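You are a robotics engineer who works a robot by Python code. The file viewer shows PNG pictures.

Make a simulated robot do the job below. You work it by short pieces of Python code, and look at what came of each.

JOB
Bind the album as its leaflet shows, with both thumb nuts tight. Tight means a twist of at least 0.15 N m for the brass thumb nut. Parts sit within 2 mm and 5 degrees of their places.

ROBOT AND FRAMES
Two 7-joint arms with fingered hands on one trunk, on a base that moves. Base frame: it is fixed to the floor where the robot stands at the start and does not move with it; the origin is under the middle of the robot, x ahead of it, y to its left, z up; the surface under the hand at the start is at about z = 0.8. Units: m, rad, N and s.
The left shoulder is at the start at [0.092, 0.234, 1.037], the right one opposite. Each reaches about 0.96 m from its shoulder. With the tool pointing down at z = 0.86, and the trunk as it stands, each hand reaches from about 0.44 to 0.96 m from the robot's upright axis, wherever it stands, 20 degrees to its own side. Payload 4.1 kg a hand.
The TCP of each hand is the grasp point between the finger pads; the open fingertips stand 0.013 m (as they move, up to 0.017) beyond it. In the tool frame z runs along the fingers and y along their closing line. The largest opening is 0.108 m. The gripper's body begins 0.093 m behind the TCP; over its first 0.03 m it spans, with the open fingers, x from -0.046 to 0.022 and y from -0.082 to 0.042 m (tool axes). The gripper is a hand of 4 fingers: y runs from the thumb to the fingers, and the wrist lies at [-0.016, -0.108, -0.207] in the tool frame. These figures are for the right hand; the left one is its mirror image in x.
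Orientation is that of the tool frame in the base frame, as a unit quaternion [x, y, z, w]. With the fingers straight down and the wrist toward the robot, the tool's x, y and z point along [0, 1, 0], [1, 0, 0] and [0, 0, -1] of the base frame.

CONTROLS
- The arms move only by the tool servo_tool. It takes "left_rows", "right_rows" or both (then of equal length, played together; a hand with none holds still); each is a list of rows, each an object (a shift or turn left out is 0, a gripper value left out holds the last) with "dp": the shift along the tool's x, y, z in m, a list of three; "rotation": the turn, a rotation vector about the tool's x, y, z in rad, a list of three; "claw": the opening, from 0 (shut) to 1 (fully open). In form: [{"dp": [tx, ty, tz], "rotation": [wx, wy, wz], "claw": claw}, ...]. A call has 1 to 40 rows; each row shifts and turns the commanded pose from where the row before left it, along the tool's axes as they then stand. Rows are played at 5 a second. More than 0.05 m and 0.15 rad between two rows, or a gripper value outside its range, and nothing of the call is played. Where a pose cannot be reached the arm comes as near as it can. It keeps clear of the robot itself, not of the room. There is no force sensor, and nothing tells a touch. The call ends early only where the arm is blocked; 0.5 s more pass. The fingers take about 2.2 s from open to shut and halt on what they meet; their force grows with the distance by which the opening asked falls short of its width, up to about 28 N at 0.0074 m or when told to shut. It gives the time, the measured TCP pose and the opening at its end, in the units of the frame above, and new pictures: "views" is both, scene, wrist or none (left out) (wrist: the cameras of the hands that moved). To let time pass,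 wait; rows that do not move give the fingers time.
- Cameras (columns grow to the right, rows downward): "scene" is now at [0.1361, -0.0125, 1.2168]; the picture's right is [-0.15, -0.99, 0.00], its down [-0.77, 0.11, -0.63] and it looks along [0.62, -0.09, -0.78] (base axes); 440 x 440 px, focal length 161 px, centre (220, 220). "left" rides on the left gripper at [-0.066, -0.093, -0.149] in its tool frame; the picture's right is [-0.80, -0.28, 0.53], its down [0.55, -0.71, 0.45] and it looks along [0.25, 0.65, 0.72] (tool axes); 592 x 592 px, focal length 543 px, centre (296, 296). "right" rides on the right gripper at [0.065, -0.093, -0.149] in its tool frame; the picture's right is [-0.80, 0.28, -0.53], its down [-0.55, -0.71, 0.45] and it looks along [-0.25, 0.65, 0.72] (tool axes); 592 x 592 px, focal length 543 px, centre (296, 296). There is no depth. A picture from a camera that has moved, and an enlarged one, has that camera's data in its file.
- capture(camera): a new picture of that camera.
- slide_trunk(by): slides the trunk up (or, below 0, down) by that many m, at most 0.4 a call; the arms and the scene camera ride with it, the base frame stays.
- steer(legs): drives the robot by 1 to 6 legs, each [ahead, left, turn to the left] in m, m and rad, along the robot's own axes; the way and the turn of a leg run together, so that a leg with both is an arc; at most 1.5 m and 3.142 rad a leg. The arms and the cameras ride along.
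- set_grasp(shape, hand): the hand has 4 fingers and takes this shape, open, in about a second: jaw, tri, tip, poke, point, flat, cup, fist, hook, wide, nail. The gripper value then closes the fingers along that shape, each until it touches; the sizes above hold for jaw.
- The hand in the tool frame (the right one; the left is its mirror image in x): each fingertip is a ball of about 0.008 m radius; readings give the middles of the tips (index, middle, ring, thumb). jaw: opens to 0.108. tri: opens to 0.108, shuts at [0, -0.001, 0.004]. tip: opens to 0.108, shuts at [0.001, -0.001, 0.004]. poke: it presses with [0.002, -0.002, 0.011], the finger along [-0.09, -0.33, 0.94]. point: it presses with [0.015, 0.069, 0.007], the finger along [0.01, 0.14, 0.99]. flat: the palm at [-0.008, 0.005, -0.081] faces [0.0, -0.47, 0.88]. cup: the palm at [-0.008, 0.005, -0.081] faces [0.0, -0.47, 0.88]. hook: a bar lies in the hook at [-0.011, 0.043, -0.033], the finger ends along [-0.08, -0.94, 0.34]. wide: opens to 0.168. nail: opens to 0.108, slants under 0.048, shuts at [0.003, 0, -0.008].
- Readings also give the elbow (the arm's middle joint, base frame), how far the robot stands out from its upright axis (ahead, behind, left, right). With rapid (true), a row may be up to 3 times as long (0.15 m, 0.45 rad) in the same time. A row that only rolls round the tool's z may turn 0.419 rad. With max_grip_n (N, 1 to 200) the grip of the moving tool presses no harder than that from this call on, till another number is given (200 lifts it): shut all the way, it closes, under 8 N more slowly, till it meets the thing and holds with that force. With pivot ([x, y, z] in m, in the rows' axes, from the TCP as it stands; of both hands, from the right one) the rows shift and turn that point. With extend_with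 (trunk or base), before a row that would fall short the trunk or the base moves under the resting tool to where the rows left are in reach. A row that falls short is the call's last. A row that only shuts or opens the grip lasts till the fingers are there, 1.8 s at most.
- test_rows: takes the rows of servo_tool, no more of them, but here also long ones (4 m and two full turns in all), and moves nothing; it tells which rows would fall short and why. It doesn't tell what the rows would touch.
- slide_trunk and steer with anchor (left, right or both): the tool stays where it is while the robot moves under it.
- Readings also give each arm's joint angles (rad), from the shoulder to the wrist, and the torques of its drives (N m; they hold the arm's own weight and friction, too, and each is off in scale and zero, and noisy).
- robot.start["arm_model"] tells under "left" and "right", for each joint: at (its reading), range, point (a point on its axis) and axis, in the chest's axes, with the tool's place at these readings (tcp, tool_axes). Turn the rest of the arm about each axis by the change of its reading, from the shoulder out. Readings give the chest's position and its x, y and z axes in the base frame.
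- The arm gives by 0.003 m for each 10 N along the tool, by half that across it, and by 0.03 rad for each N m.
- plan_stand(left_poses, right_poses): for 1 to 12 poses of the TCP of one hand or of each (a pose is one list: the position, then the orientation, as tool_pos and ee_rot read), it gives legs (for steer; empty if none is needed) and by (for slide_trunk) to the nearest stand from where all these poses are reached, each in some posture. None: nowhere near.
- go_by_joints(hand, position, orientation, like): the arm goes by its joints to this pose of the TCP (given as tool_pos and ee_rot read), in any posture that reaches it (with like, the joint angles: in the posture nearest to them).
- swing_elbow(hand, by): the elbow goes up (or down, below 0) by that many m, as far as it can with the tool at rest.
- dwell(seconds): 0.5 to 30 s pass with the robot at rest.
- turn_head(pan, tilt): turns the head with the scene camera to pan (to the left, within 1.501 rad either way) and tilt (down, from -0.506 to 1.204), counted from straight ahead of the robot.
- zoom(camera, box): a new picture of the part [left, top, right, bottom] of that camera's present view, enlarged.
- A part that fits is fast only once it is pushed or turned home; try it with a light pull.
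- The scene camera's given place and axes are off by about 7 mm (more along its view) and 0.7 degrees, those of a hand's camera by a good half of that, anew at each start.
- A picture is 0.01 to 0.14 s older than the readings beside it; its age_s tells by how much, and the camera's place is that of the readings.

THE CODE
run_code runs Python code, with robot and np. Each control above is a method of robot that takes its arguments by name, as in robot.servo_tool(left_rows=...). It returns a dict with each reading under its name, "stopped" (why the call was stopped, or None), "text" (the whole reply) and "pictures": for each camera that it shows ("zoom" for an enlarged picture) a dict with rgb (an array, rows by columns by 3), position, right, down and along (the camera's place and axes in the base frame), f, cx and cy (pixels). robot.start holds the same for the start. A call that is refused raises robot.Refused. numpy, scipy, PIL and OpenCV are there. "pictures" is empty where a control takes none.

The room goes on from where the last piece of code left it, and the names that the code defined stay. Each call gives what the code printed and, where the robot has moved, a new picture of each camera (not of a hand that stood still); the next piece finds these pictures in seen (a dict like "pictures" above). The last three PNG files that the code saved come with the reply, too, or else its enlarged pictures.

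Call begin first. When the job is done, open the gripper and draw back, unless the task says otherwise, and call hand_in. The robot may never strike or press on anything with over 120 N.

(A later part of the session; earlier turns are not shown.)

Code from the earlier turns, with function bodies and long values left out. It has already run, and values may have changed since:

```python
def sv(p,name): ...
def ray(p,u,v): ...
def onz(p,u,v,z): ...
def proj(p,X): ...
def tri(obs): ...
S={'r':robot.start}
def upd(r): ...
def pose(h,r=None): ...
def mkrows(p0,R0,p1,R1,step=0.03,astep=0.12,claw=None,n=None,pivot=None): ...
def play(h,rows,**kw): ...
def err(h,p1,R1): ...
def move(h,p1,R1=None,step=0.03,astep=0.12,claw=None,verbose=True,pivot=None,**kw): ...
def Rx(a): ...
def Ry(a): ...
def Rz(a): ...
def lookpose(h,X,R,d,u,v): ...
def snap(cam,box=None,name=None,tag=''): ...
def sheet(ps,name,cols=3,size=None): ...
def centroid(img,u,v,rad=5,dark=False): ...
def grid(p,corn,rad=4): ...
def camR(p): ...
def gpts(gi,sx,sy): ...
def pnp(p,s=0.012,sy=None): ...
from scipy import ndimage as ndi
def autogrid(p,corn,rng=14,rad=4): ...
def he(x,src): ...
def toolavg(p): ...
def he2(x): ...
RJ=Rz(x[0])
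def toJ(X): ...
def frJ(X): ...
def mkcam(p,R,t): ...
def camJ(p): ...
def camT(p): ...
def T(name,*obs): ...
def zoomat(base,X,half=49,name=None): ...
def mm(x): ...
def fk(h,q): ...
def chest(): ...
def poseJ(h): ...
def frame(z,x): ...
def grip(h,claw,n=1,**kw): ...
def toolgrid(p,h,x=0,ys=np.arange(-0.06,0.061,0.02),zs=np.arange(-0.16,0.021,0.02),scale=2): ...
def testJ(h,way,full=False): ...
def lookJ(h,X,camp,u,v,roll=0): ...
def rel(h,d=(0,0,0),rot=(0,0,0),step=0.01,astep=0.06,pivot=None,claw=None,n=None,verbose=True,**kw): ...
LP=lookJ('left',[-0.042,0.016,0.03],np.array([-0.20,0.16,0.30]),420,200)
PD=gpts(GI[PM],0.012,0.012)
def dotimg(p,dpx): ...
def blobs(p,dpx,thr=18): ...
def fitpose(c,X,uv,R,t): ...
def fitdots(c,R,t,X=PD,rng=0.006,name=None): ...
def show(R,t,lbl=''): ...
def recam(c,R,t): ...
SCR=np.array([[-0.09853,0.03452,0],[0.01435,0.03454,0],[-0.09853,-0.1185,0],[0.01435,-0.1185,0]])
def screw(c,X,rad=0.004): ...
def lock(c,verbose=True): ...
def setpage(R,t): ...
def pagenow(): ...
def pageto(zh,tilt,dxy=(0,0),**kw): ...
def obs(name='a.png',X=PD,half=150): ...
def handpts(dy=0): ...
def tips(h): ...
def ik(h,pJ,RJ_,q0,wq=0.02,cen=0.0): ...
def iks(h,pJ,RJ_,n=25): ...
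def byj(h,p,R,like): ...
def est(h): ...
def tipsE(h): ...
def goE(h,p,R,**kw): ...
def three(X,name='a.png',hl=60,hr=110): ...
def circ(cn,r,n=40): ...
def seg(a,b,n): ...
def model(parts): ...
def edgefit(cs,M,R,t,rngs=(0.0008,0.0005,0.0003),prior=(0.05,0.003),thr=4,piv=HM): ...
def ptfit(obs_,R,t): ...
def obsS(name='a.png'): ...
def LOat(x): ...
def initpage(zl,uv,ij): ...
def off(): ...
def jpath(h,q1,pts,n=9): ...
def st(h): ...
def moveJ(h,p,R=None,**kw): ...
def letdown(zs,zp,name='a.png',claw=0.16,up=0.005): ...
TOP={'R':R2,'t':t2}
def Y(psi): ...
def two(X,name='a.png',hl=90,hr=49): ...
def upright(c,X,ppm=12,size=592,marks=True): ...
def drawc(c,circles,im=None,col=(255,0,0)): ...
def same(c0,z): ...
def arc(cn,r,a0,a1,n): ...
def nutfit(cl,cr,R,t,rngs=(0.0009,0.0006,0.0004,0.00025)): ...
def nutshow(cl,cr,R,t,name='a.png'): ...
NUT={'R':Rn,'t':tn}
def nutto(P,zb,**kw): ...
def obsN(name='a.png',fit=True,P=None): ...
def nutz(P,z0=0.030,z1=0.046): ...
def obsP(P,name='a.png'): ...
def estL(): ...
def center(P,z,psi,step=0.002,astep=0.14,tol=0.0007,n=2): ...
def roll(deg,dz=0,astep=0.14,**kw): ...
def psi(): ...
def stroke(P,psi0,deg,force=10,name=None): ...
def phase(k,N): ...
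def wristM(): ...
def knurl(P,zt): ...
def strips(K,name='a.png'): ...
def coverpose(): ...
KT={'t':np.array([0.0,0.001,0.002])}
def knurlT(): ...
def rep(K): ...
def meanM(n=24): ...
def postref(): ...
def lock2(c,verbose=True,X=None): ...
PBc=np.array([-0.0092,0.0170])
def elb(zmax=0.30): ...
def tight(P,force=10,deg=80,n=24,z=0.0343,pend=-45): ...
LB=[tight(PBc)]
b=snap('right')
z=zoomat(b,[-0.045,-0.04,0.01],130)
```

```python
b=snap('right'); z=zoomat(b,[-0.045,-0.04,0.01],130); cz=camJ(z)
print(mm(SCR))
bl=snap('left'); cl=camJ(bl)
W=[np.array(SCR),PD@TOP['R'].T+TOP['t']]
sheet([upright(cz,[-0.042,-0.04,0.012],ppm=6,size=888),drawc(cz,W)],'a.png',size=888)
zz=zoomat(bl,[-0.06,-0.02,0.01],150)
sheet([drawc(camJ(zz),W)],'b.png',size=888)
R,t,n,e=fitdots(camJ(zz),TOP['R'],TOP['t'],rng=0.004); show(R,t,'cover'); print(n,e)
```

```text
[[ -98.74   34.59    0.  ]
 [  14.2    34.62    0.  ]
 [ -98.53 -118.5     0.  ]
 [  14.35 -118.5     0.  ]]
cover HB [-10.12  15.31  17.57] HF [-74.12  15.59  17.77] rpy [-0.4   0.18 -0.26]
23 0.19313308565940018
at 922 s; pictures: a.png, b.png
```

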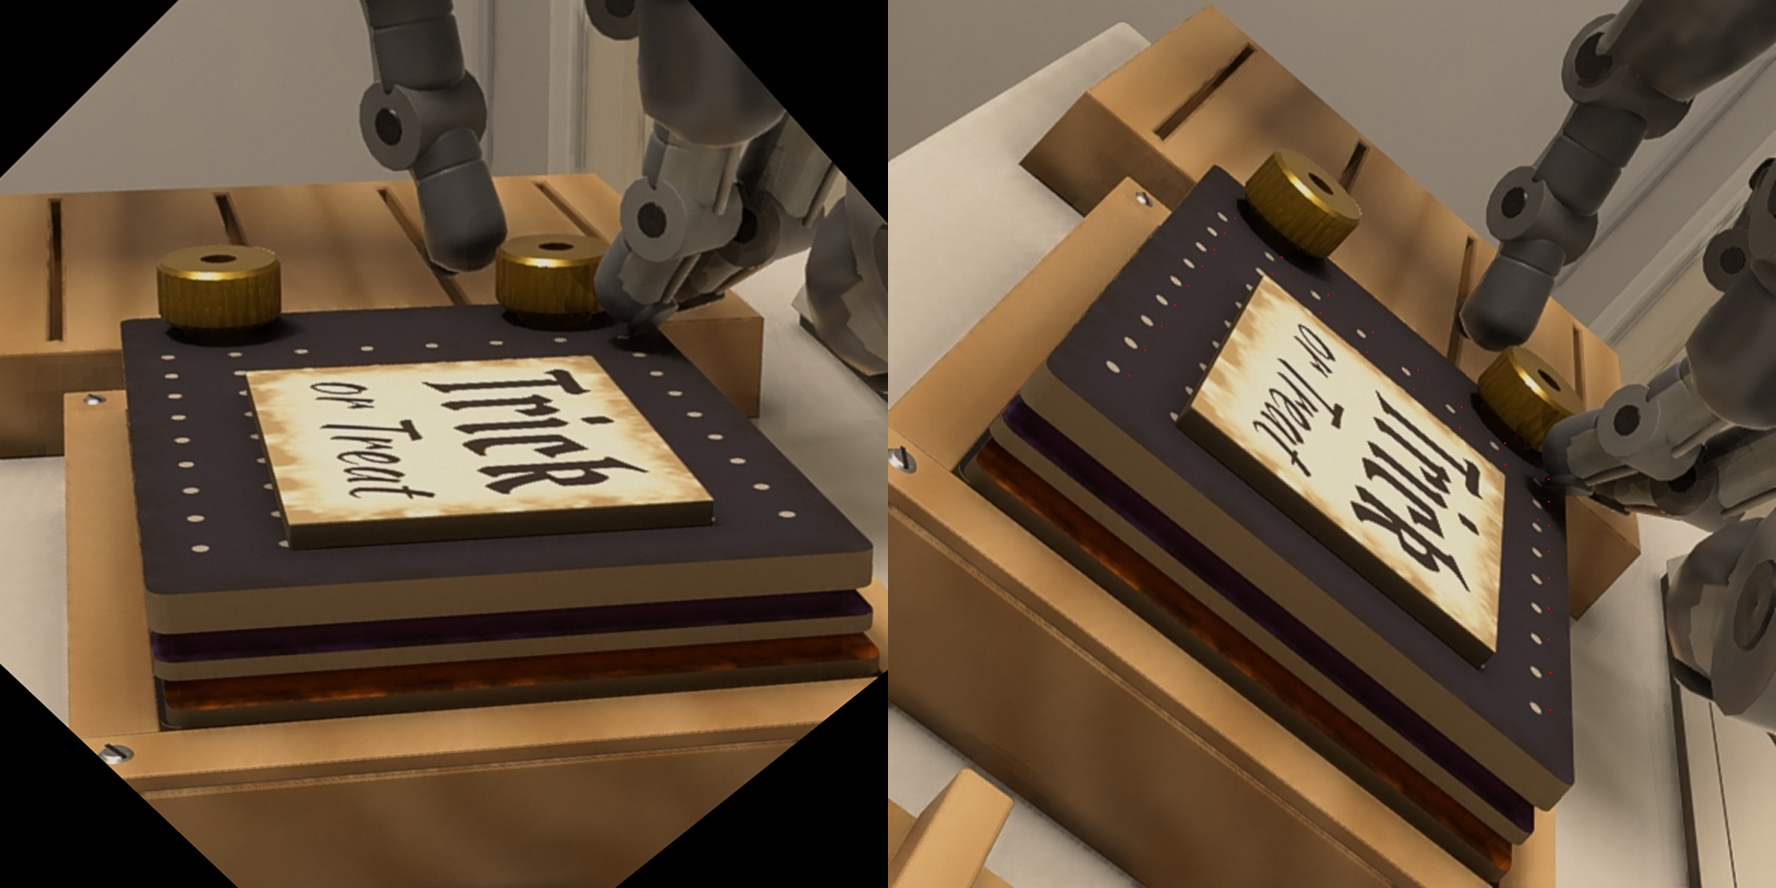

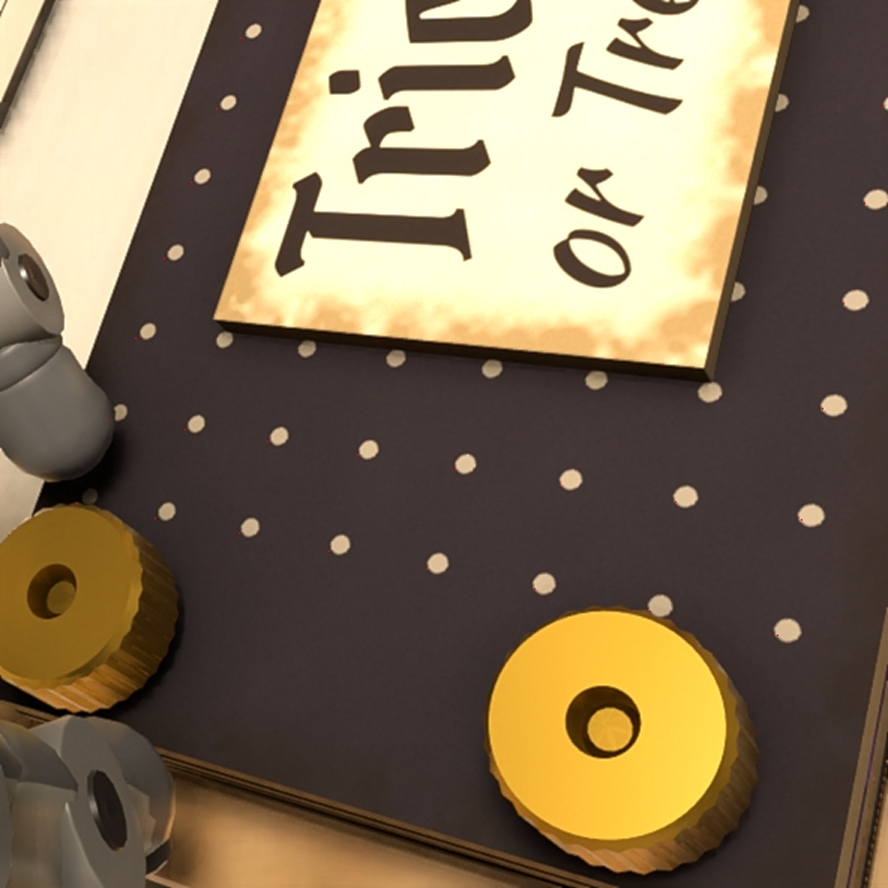

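```python
KT['t']=np.array([0.0002,0.0006,0.002])
def tight(P,force=10,deg=80,n=24,z=0.0340,pend=-45,parts=4):
    center(P,z,psi()); roll(psi()-(pend+deg),0,astep=0.2); elb(0.285); center(P,z,pend+deg)
    KT['t']=np.array([0.0002,0.0006,0.002])
    grip('left',0.0,max_grip_n=force); K=[knurlT()]
    for k in range(parts):
        roll(deg/parts,astep=0.05); K.append(knurlT())
        if np.linalg.norm((K[-1]['tp']-K[0]['tp'])[:2])>0.002: print('nut walks in the grip, stop'); break
    m=meanM(n); grip('left',0.29); roll(2,astep=0.02); m0=meanM(n)
    print('TWIST',round(m-m0,3)); rep(K); return m,m0
LB.append(tight(PBc,20,40))
```

```text
centred: off [-0.08 -0.23 -0.  ] rot [ 0.36 -0.07 -0.13]
centred: off [-0.5  -0.06 -0.33] rot [-0.18  0.28  0.07]
left opening 0.0173 [[-0.0084, 0.0144, 0.0039], [0.0104, 0.0137, 0.0041], [0.0267, -0.007, -0.0649], [0.0001, -0.0168, 0.0023]]
M 0.438 +- 0.013 [18.8   4.2  11.33  0.86 -0.98  1.7  -0.14] psi -45.1
left opening 0.0325 [[-0.009, 0.0226, 0.004], [0.0102, 0.0235, 0.0034], [0.0266, -0.0085, -0.0595], [0.002, -0.024, 0.0022]]
M 0.221 +- 0.014 [18.36  5.97 10.22 -2.06 -1.4   0.66 -0.16] psi -47.4
TWIST 0.217
-5.3 [0.02 1.18 2.  ] [ -8.4  14.4  10.4  13.7   0.1 -16.8] 0.44
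-15.5 [-0.2   1.32  2.  ] [ -8.7  13.8   9.6  13.3  -0.1 -16.5] 0.29
-25.2 [-0.86  2.1   2.  ] [-10.   14.5   9.8  12.   -0.4 -15.1] 0.37
-35.4 [-0.64  2.4   2.  ] [-10.   14.5  11.3  11.6  -0.4 -15.1] 0.58
-44.9 [-0.82  2.58  2.  ] [-10.   14.5  11.3  11.6  -0.4 -15.1] 0.5
at 959 s; pictures: scene, a.png
```

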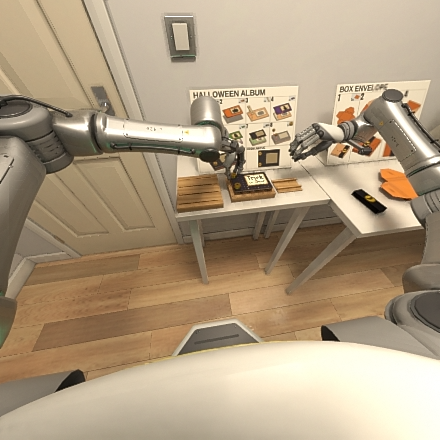

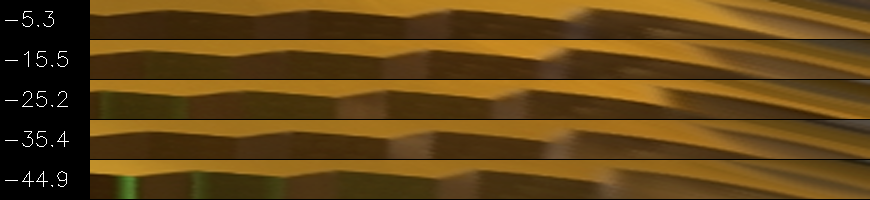

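```python
def ribshift(a,b,lo=-3,hi=7):
    f=lambda k:(lambda g:g-ndi.gaussian_filter1d(g,20,axis=1))(k['im'].astype(float).sum(2)[:,:200])
    A,B=f(a),f(b); ss=np.arange(int(lo*4),int(hi*4)+1)
    cc=[np.corrcoef(A[:,30:170].ravel(),B[:,30+s:170+s].ravel())[0,1] for s in ss]
    return ss[int(np.argmax(cc))]/4,max(cc)
def fine(P,force,deg=40,stp=4,z=0.0338,pend=-45,n=20,wait=3,walk=0.0025):
    center(P,z,psi()); roll(psi()-(pend+deg),0,astep=0.2); elb(0.285); center(P,z,pend+deg)
    KT['t']=np.array([0.0002,0.0006,0.002])
    grip('left',0.0,max_grip_n=force); upd(robot.dwell(seconds=wait)); K=[knurlT()]; print(S['r']['left_fingertips'],S['r']['left_opening']); sl=0
    for k in range(int(round(deg/stp))):
        roll(stp,astep=0.035); K.append(knurlT()); s,c=ribshift(K[-2],K[-1]); sl+=s
        print(round(K[-1]['psi'],1),'slip',s,round(c,2),'turned',round(K[0]['psi']-K[-1]['psi']-sl,1),'nut',mm(K[-1]['tp'][:2]),'M',round(K[-1]['M'],2),S['r']['left_joint torques'][4:])
        if np.linalg.norm((K[-1]['tp']-K[0]['tp'])[:2])>walk: print('nut walks in the grip, stop'); break
    m=meanM(n); print(S['r']['left_fingertips']); grip('left',0.29); roll(2,astep=0.02); m0=meanM(n)
    print('TWIST',round(m-m0,3)); strips(K); return K
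K=fine(PBc,25)
```

```text
centred: off [ 0.44 -0.02  0.14] rot [ 0.23  0.23 -0.03]
centred: off [ 0.46 -0.24 -0.25] rot [-0.08 -0.2  -0.07]
left opening 0.0137 [[-0.0094, 0.0147, 0.0037], [0.0098, 0.0141, 0.0032], [0.0268, -0.0082, -0.0654], [0.0001, -0.0149, 0.0034]]
[[-0.0107, 0.0141, 0.0042], [0.0098, 0.0141, 0.0032], [0.0273, -0.0044, -0.0709], [0.0008, -0.0158, 0.0031]] 0.0133
-9.1 slip 2.75 0.96 turned 0.8 nut [0.16 3.36] M 0.41 [-2.1, -0.25, -0.23]
-13.0 slip 3.75 0.93 turned 0.9 nut [-0.7   3.34] M 0.43 [-2.34, 0.83, -0.07]
-17.0 slip 4.0 0.93 turned 0.9 nut [-1.24  3.08] M 0.47 [-2.02, 1.19, -0.09]
-21.4 slip 5.0 0.95 turned 0.3 nut [-1.42  3.1 ] M 0.53 [-1.66, 1.65, -0.1]
-24.9 slip 2.25 0.66 turned 1.6 nut [-2.2   2.96] M 0.6 [-1.59, 1.96, -0.13]
-29.0 slip 3.5 0.93 turned 2.1 nut [-2.82  3.14] M 0.51 [-1.48, 2.29, -0.01]
nut walks in the grip, stop
M 0.452 +- 0.016 [18.72  3.48 11.58  0.58 -1.32  2.12  0.01] psi -29.2
[[-0.0078, 0.0162, 0.0034], [0.0099, 0.0112, 0.004], [0.0273, -0.0044, -0.0709], [-0.0001, -0.0152, 0.0027]]
left opening 0.034 [[-0.0084, 0.0245, 0.0037], [0.0091, 0.0229, 0.0048], [0.0268, -0.0081, -0.0599], [0.0009, -0.0245, 0.0032]]
M 0.289 +- 0.016 [17.98  6.34  9.79 -2.18 -1.5   0.34 -0.17] psi -31.2
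TWIST 0.163
at 995 s; pictures: scene, left, a.png
```

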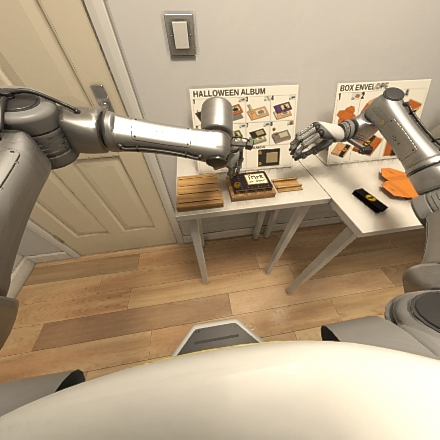

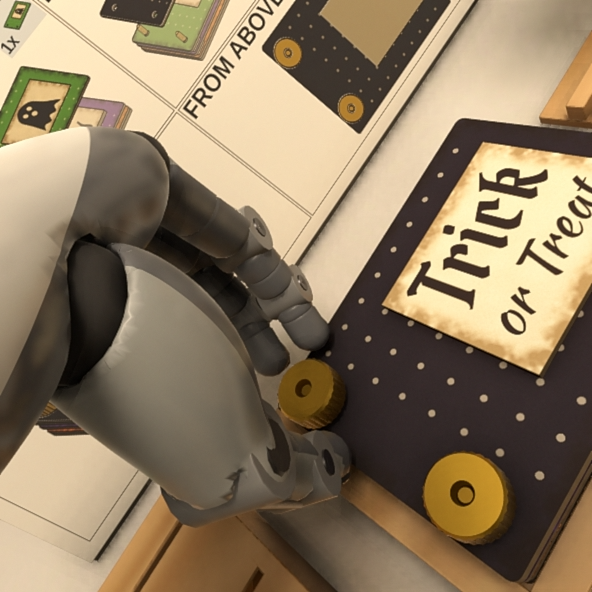

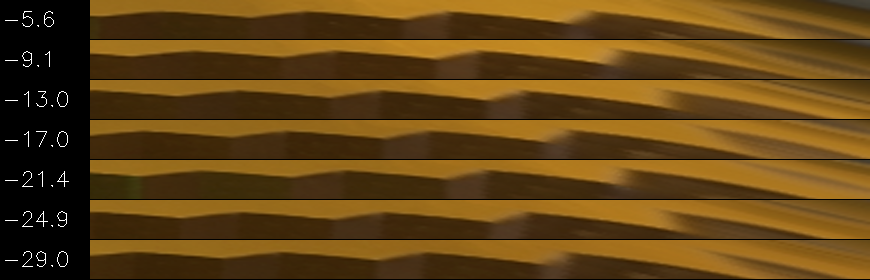

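```python
center(PBc,0.0338,psi()); roll(psi()-30,0,astep=0.2); elb(0.285); center(PBc,0.0329,30)
t0=np.mean([upd(robot.dwell(seconds=0.5))['left_joint torques'] for i in range(6)],0)
grip('left',0.0,max_grip_n=200); upd(robot.dwell(seconds=3)); print(S['r']['left_fingertips'],S['r']['left_opening'])
t1=np.mean([upd(robot.dwell(seconds=0.5))['left_joint torques'] for i in range(6)],0); print(t0.round(2),t1.round(2))
obsP(PBc,'a.png'); tp,tR=estL(); print(mm(tp),'nut in tool',mm(tR.T@(NUT['t']-tp)))
```

```text
centred: off [ 0.61  0.1  -0.19] rot [ 0.07 -0.12 -0.24]
centred: off [-0.35  0.35  0.23] rot [-0.22 -0.    0.15]
left opening 0.0173 [[-0.0091, 0.0142, 0.004], [0.0103, 0.0131, 0.0024], [0.0274, -0.0086, -0.0646], [-0.0003, -0.0158, 0.0019]]
[[-0.0115, 0.0128, 0.0042], [0.0113, 0.0115, 0.0029], [0.0275, -0.0034, -0.0713], [-0.0007, -0.0149, 0.0027]] 0.013
[17.39  7.04  8.43 -2.49 -1.6  -0.55 -0.17] [16.93  6.79  8.42 -2.65 -1.46 -0.14 -0.18]
nut top [-8.88 16.74 32.4 ] bottom [-8.84 16.61 18.4 ] lean [-0.18  0.5 ] [111, 110] 0.063
[-10.86  16.76  32.9 ] nut in tool [-1.03  1.68  0.5 ]
at 1009 s; pictures: scene, left, a.png
```

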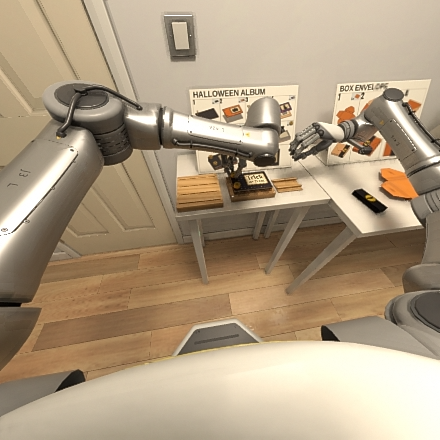

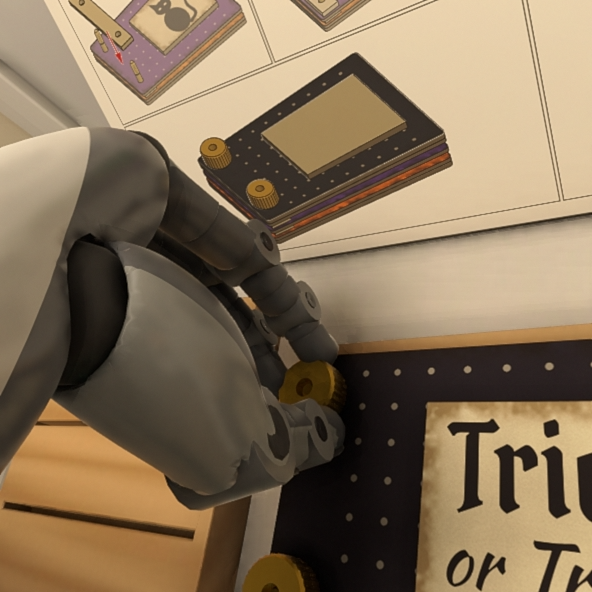

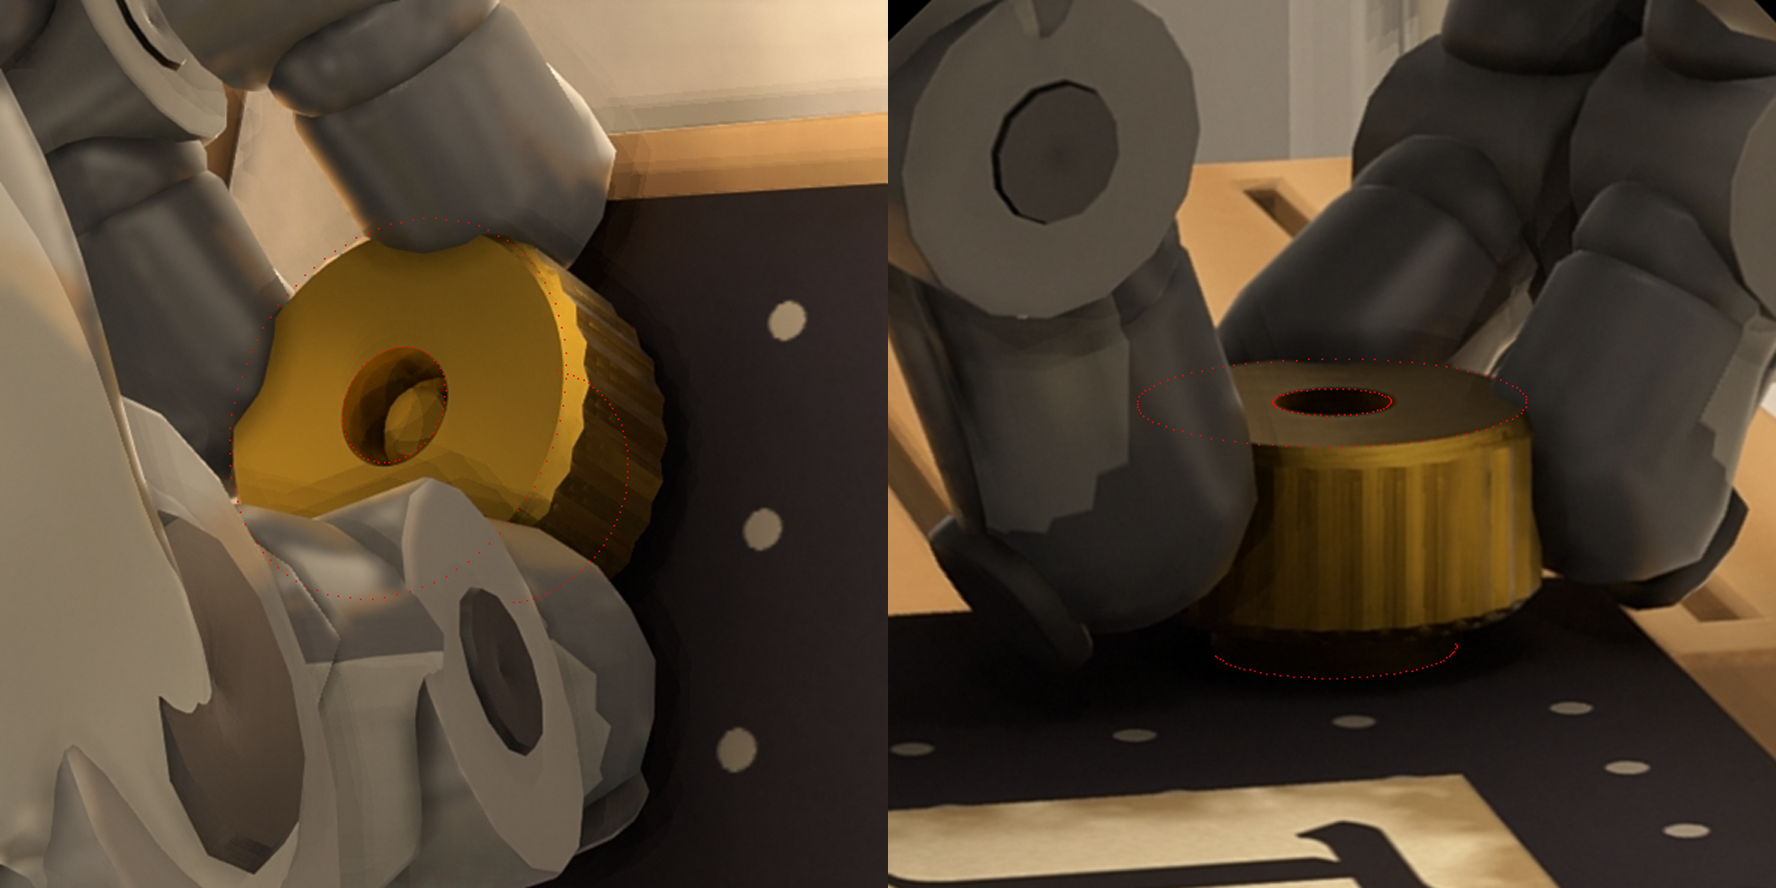

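```python
def steps(deg,stp=4,walk=0.0035,K=None,nm=4):
    K=K or [knurlT()]; K[0].setdefault('sl',0); sl=K[-1].get('sl',0)
    for k in range(int(round(deg/stp))):
        roll(stp,astep=0.035); K.append(knurlT()); s,c=ribshift(K[-2],K[-1]); sl+=s; K[-1]['sl']=sl
        v=[K[-1]['M']]; tq=[S['r']['left_joint torques'][4:]]
        for i in range(nm-1): upd(robot.dwell(seconds=0.5)); v.append(wristM()); tq.append(S['r']['left_joint torques'][4:])
        print(round(K[-1]['psi'],1),'slip',s,round(c,2),'turned',round(K[0]['psi']-K[-1]['psi']-sl,1),'nut',mm(K[-1]['tp'][:2]),'M',round(np.mean(v),2),np.mean(tq,0).round(2),mm(K[-1]['ft'][[0,1,3],:2]).ravel())
        if np.linalg.norm((K[-1]['tp']-K[0]['tp'])[:2])>walk: print('nut walks in the grip, stop'); break
    strips(K[-12:]); return K
KT['t']=np.array([-0.0004,0.0026,0.002])
print(meanM(8))
K=steps(32)
```

```text
M 0.449 +- 0.03 [17.41  6.94  9.01 -2.26 -1.41 -0.2  -0.2 ] psi 30.0
0.44905055218958057
25.8 slip 4.5 0.9 turned -0.3 nut [0.32 2.8 ] M 0.47 [-0.89 -1.28 -0.42] [-12.5  10.8  11.1  12.2  -0.7 -14.9]
21.6 slip -2.0 0.1 turned 5.9 nut [-2.06  5.5 ] M 0.32 [ 1.23 -3.03 -0.8 ] [-8.2  3.9 14.8 16.1 -2.1 -3. ]
18.0 slip 6.5 0.09 turned 2.9 nut [-2.56  4.16] M 0.68 [ 3.42 -2.84 -1.4 ] [-6.1  8.4 12.2 17.7 -1.7 -5.4]
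13.8 slip -1.5 -0.03 turned 8.7 nut [-2.34  5.1 ] M 0.59 [ 3.26 -2.7  -1.29] [-6.9  8.5 12.2 17.7 -2.2 -4.1]
9.9 slip -3.0 0.01 turned 15.6 nut [-2.24  6.2 ] M 0.37 [ 3.47 -2.73 -1.12] [-7.5  9.5 10.6 18.  -1.4 -2.5]
nut walks in the grip, stop
at 1026 s; pictures: scene, left, a.png
```

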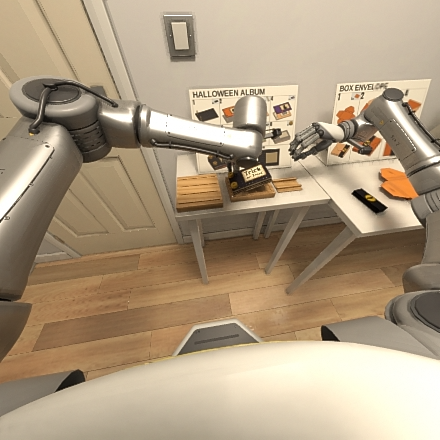

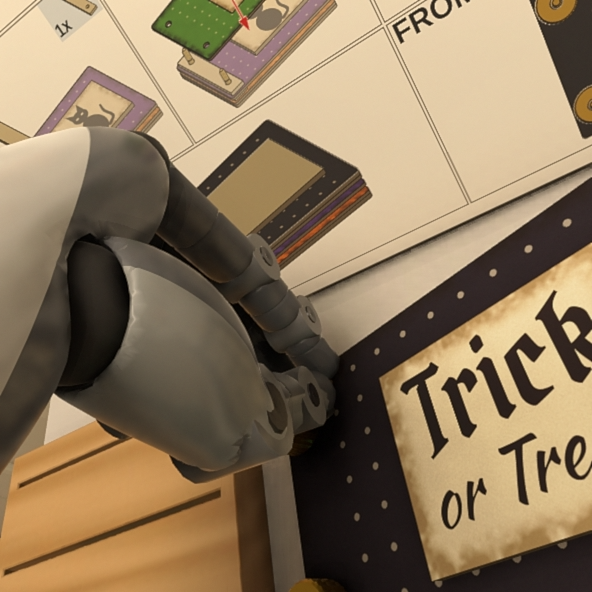

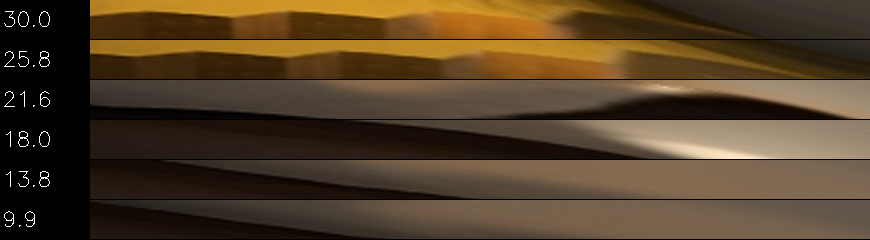

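```python
b=snap('right'); z=zoomat(b,[-0.045,-0.04,0.025],170); cz=camJ(z)
bs=snap('scene'); zs=snap('scene',[215,140,295,220])
sheet([upright(cz,[-0.042,-0.04,0.025],ppm=4.5,size=888),b],'a.png',size=888)
sheet([zs],'b.png',size=888); st('left'); print(S['r']['left_joint torques'],S['r']['left_opening'])
```

```text
left [-8.67 11.97 40.94] [ 1.787  0.36  -1.501  1.676  1.133 -1.51   1.911] elbow [-0.186  0.354  0.283]
[7.49, 5.08, 1.22, 5.02, 3.67, -2.88, -1.03] 0.0032
at 1026 s; pictures: a.png, b.png
```

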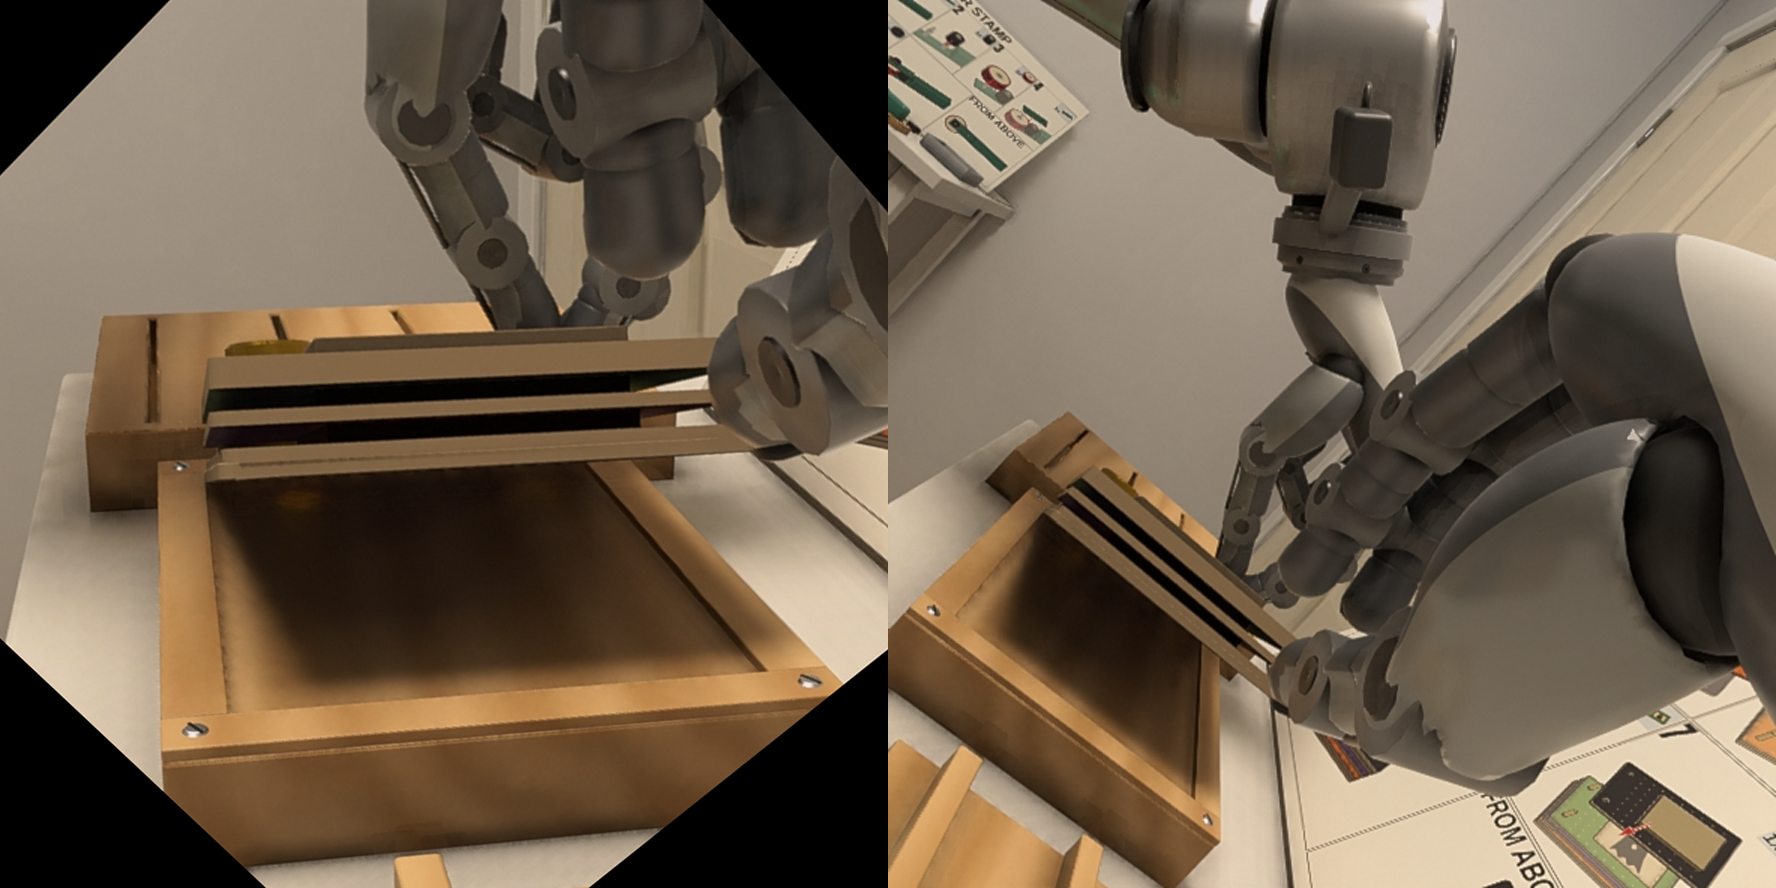

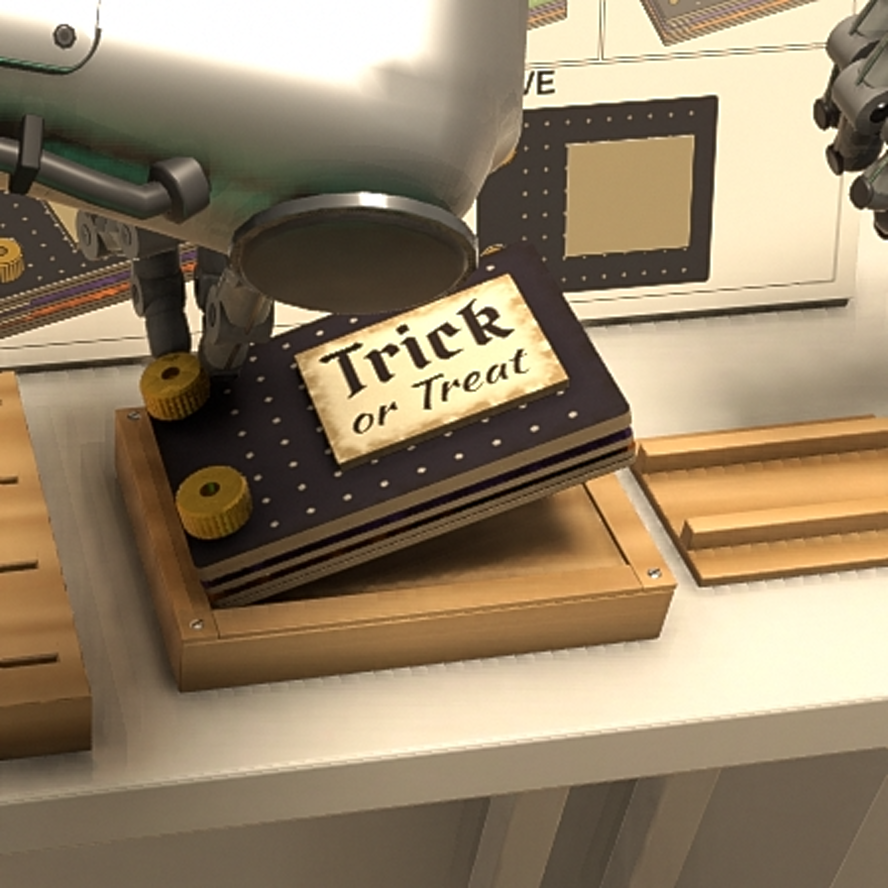

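```python
def look():
    b=snap('right'); z=zoomat(b,[-0.045,-0.04,0.025],170)
    return upright(camJ(z),[-0.042,-0.04,0.025],ppm=3,size=592)
def nudge(d,n=4):
    p0,R0_=pose('left'); v=R0_.T@(RJ@np.array(d))/n
    r=play('left',[{'dp':[float(x) for x in v]}]*n); print(mm(poseJ('left')[0]),r['left_joint torques'],mm(np.array(r['left_fingertips'])[[0,1,3],:2]).ravel(),r.get('stopped'))
V=[look()]
nudge([0,-0.002,0.0012]); V.append(look())
nudge([0,-0.002,0.0012]); V.append(look())
sheet(V,'a.png')
```

```text
[-7.22 11.18 39.84] [8.81, 4.89, 1.9, 4.19, 3.31, -2.49, -0.81] [-7.5  9.5  9.4 16.5 -1.4 -2.5] None
[-5.63 10.55 41.44] [9.99, 3.56, 3.06, 4.06, 3.2, -2.16, -0.7] [-8.5 10.7  8.8 14.2 -1.9 -2.1] None
at 1028 s; pictures: scene, a.png
```

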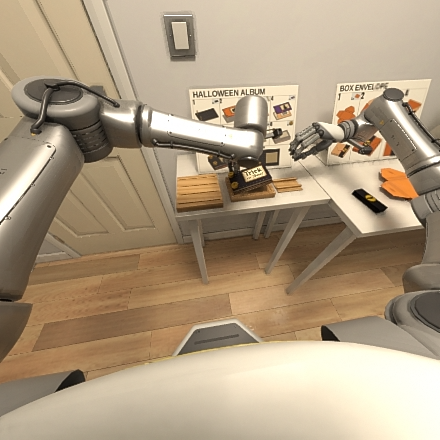

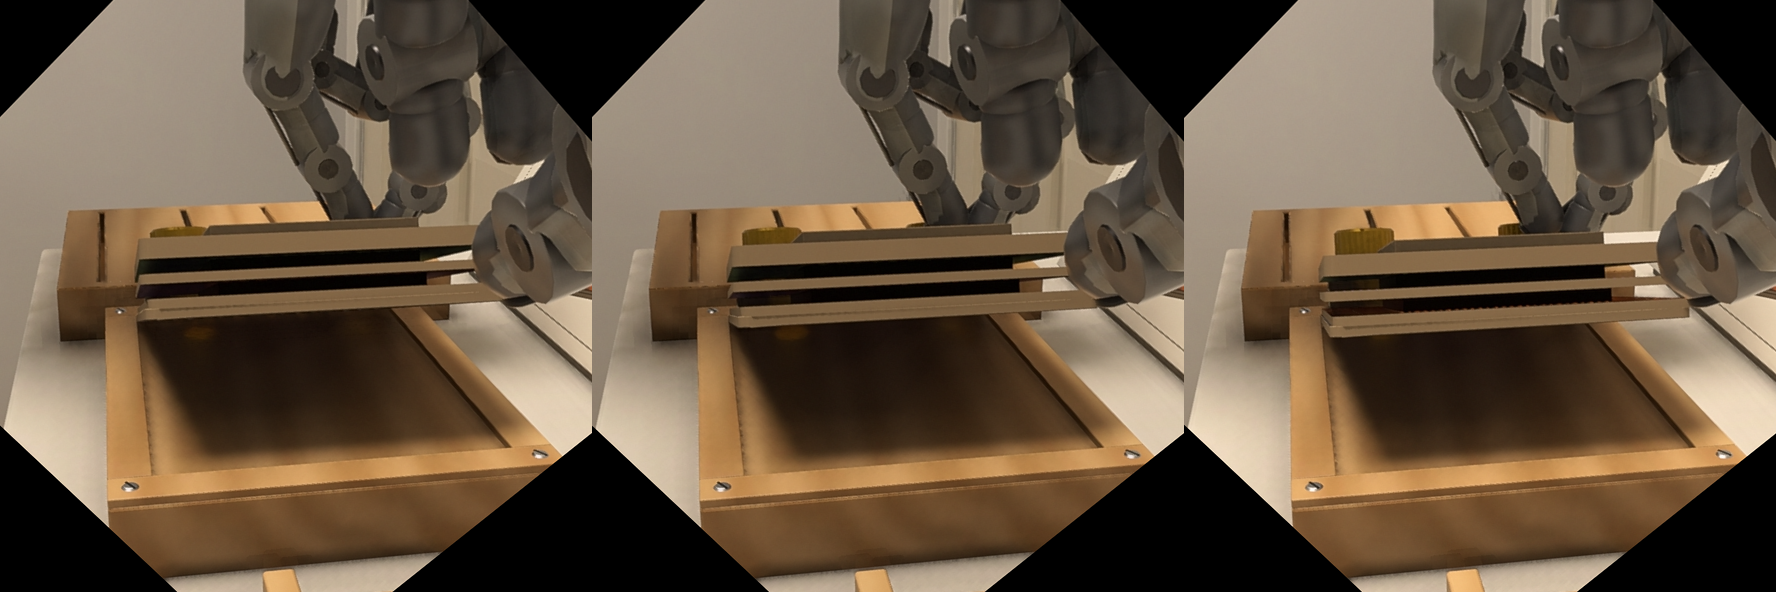

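```python
V=[]
for i in range(3):
    nudge([0,-0.002,0.001]); V.append(look())
sheet(V,'a.png'); zs=snap('scene',[215,140,295,220],'b.png')
```

```text
[-4.25 10.7  38.94] [12.24, 0.06, 7.33, 10.23, 3.73, -0.15, -0.47] [-19.   14.8   7.8   9.6  -6.4  14.4] None
[-11.66   7.69  35.94] [17.23, 7.68, 9.19, -2.58, -1.67, -0.42, -0.26] [-12.2   0.8  11.4 -11.9  -8.   22.2] None
[-12.89   5.74  36.74] [17.08, 7.49, 9.3, -2.49, -1.72, -0.22, -0.26] [-10.7   2.2  11.4 -11.9  -8.6  23.1] None
at 1034 s; pictures: scene, left, a.png, b.png
```

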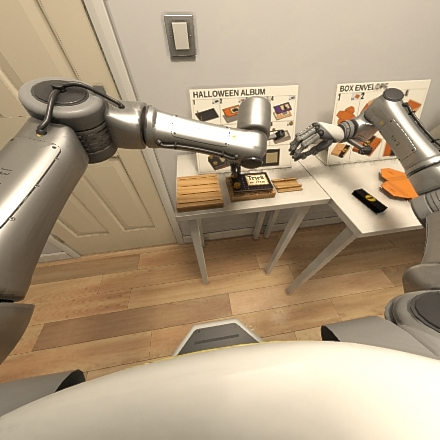

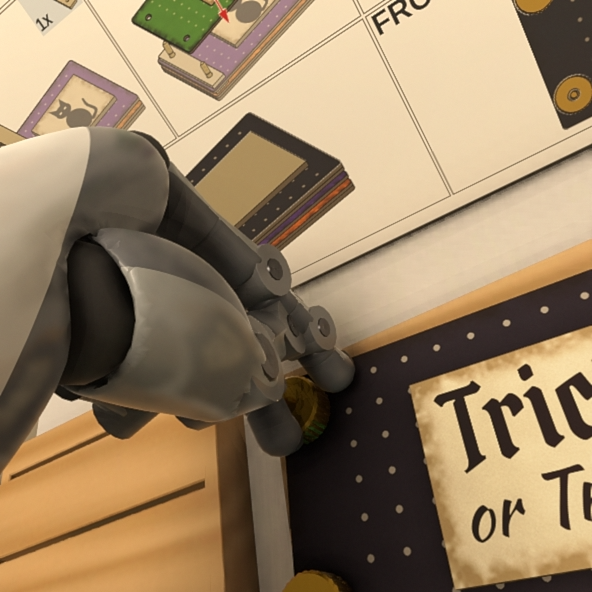

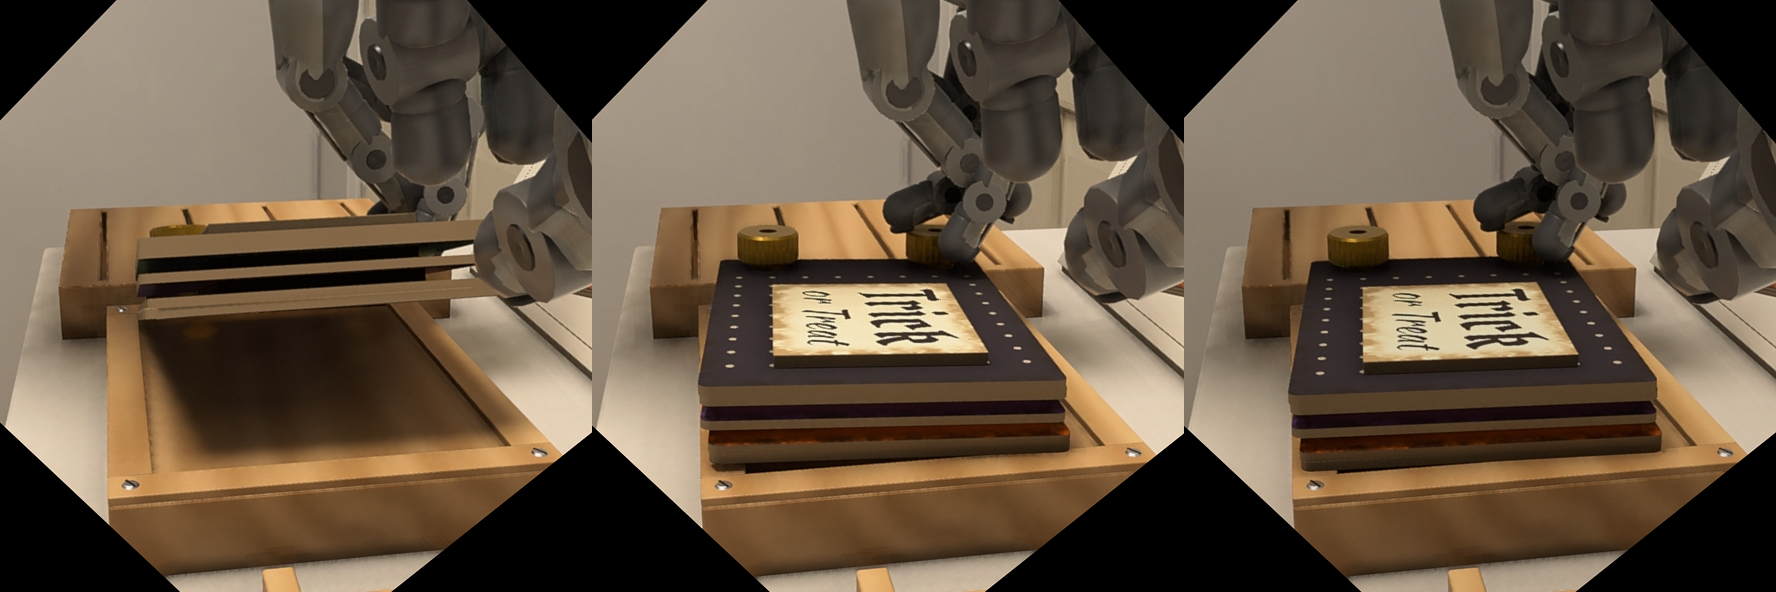

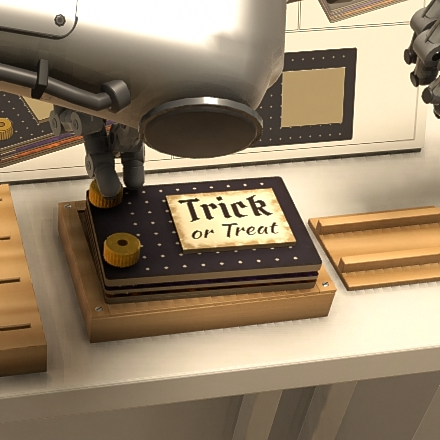

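```python
V=[]
for d in ([0,0,0.004],[0,0,0.006],[0,0,0.012]):
    nudge(d); V.append(look())
sheet(V,'a.png')
```

```text
[-10.62   5.35  40.84] [18.04, 6.9, 9.64, -2.57, -1.78, -0.28, -0.19] [-10.7   2.2  11.4 -11.9  -8.   25. ] None
[-12.47   4.59  47.14] [17.5, 6.75, 8.24, -2.14, -1.71, -0.41, -0.24] [-11.6   2.4  11.1  -8.   -7.9  23.9] None
[-11.11   5.06  60.24] [17.03, 7.05, 8.84, -2.98, -1.58, -0.24, -0.1] [-11.7   4.1  10.4  -8.   -7.3  24.4] None
at 1039 s; pictures: scene, left, a.png
```

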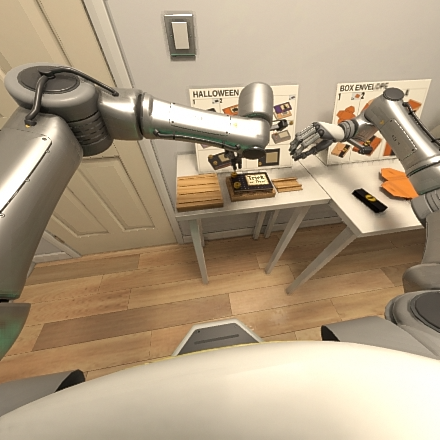

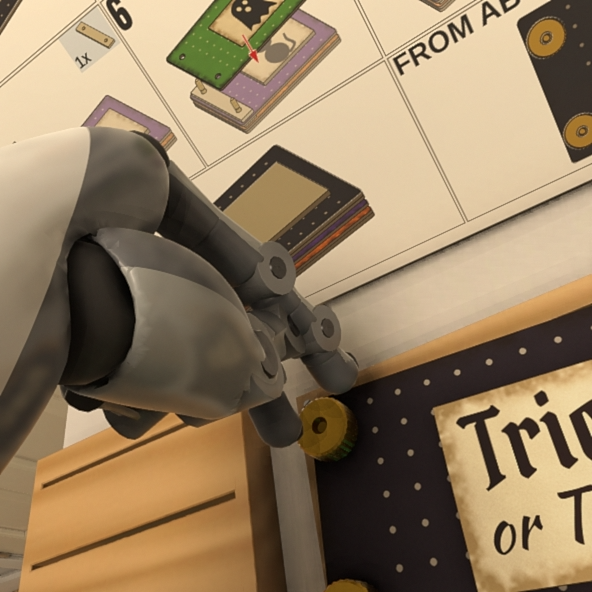

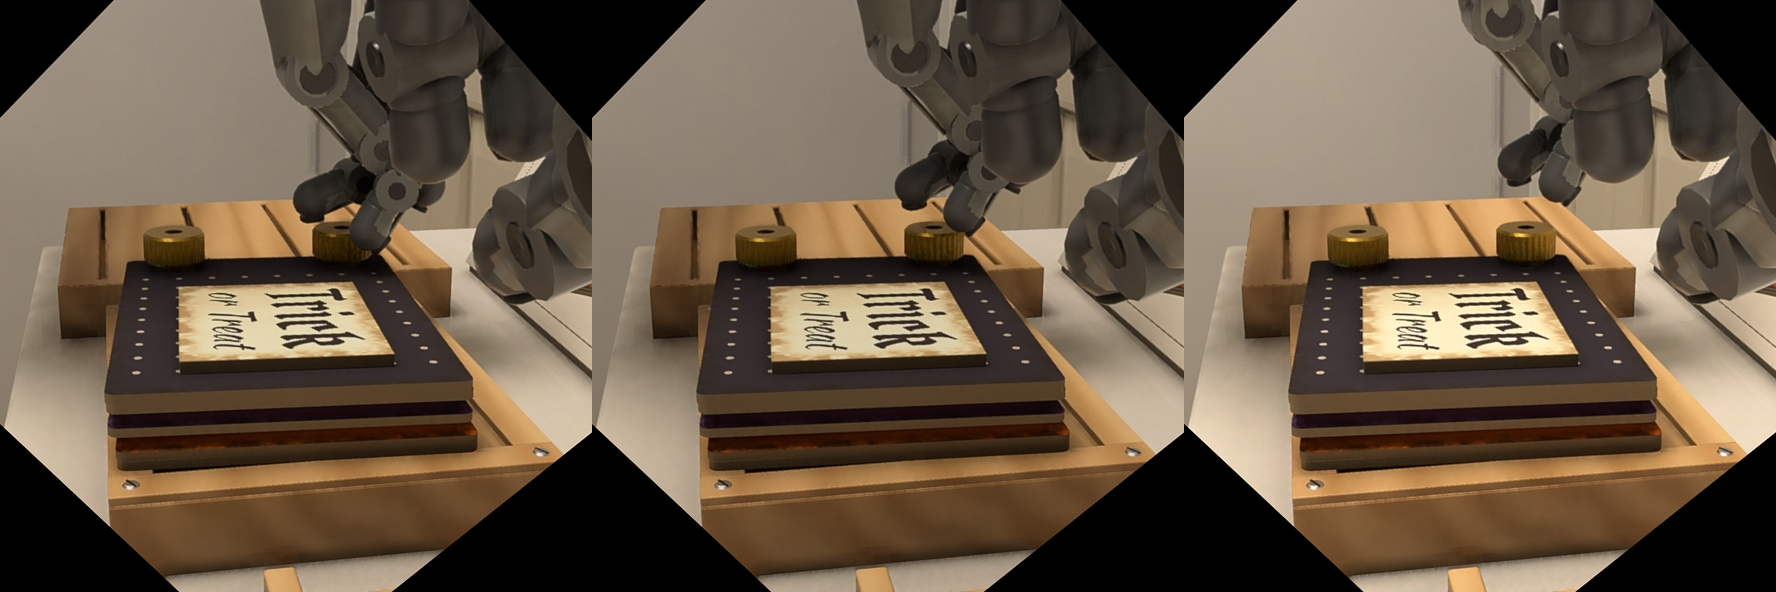

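```python
nudge([0,0,0.03]); grip('left',0.5,n=3,max_grip_n=10); upd(robot.set_grasp(shape='tri',hand='left')); grip('left',0.3)
print(LP)
moveJ('left',[-0.035,0.025,0.095],Y(-60),step=0.012,astep=0.1); st('left')
bl=snap('left'); b=snap('right'); z=zoomat(b,[-0.045,-0.04,0.01],150)
sheet([bl,upright(camJ(z),[-0.042,-0.04,0.012],ppm=5,size=888)],'a.png',size=888)
```

```text
[-11.64   6.96  88.84] [17.23, 7.42, 8.59, -3.04, -1.68, -0.08, -0.06] [-12.1   3.3  10.4  -8.   -7.3  24.4] None
left opening 0.0192 [[-0.0106, -0.0006, -0.0018], [0.0086, 0.0349, 0.0037], [0.0272, -0.0086, -0.06], [-0.0077, 0.0246, -0.0162]]
left opening 0.0135 [[-0.0104, -0.0017, -0.0008], [0.0095, 0.0243, 0.0046], [0.0272, -0.0086, -0.06], [-0.0074, 0.0244, -0.0162]]
(array([-0.0948,  0.1542,  0.1428]), array([[ 0.64  ,  0.7659, -0.0613],
       [ 0.7684, -0.6376,  0.0559],
       [ 0.0037, -0.0829, -0.9966]]))
left at [ 0.5148 -0.1048  0.9199] err mm [ 0.6 -1.1 -0.1] deg [ 0.    0.   -0.54] open 0.0136 t 1058.0
left [-34.72  23.79  94.94] [ 1.707  0.611 -1.318  1.777  1.443 -0.96   0.576] elbow [-0.188  0.452  0.291]
at 1059 s; pictures: scene, left, a.png
```

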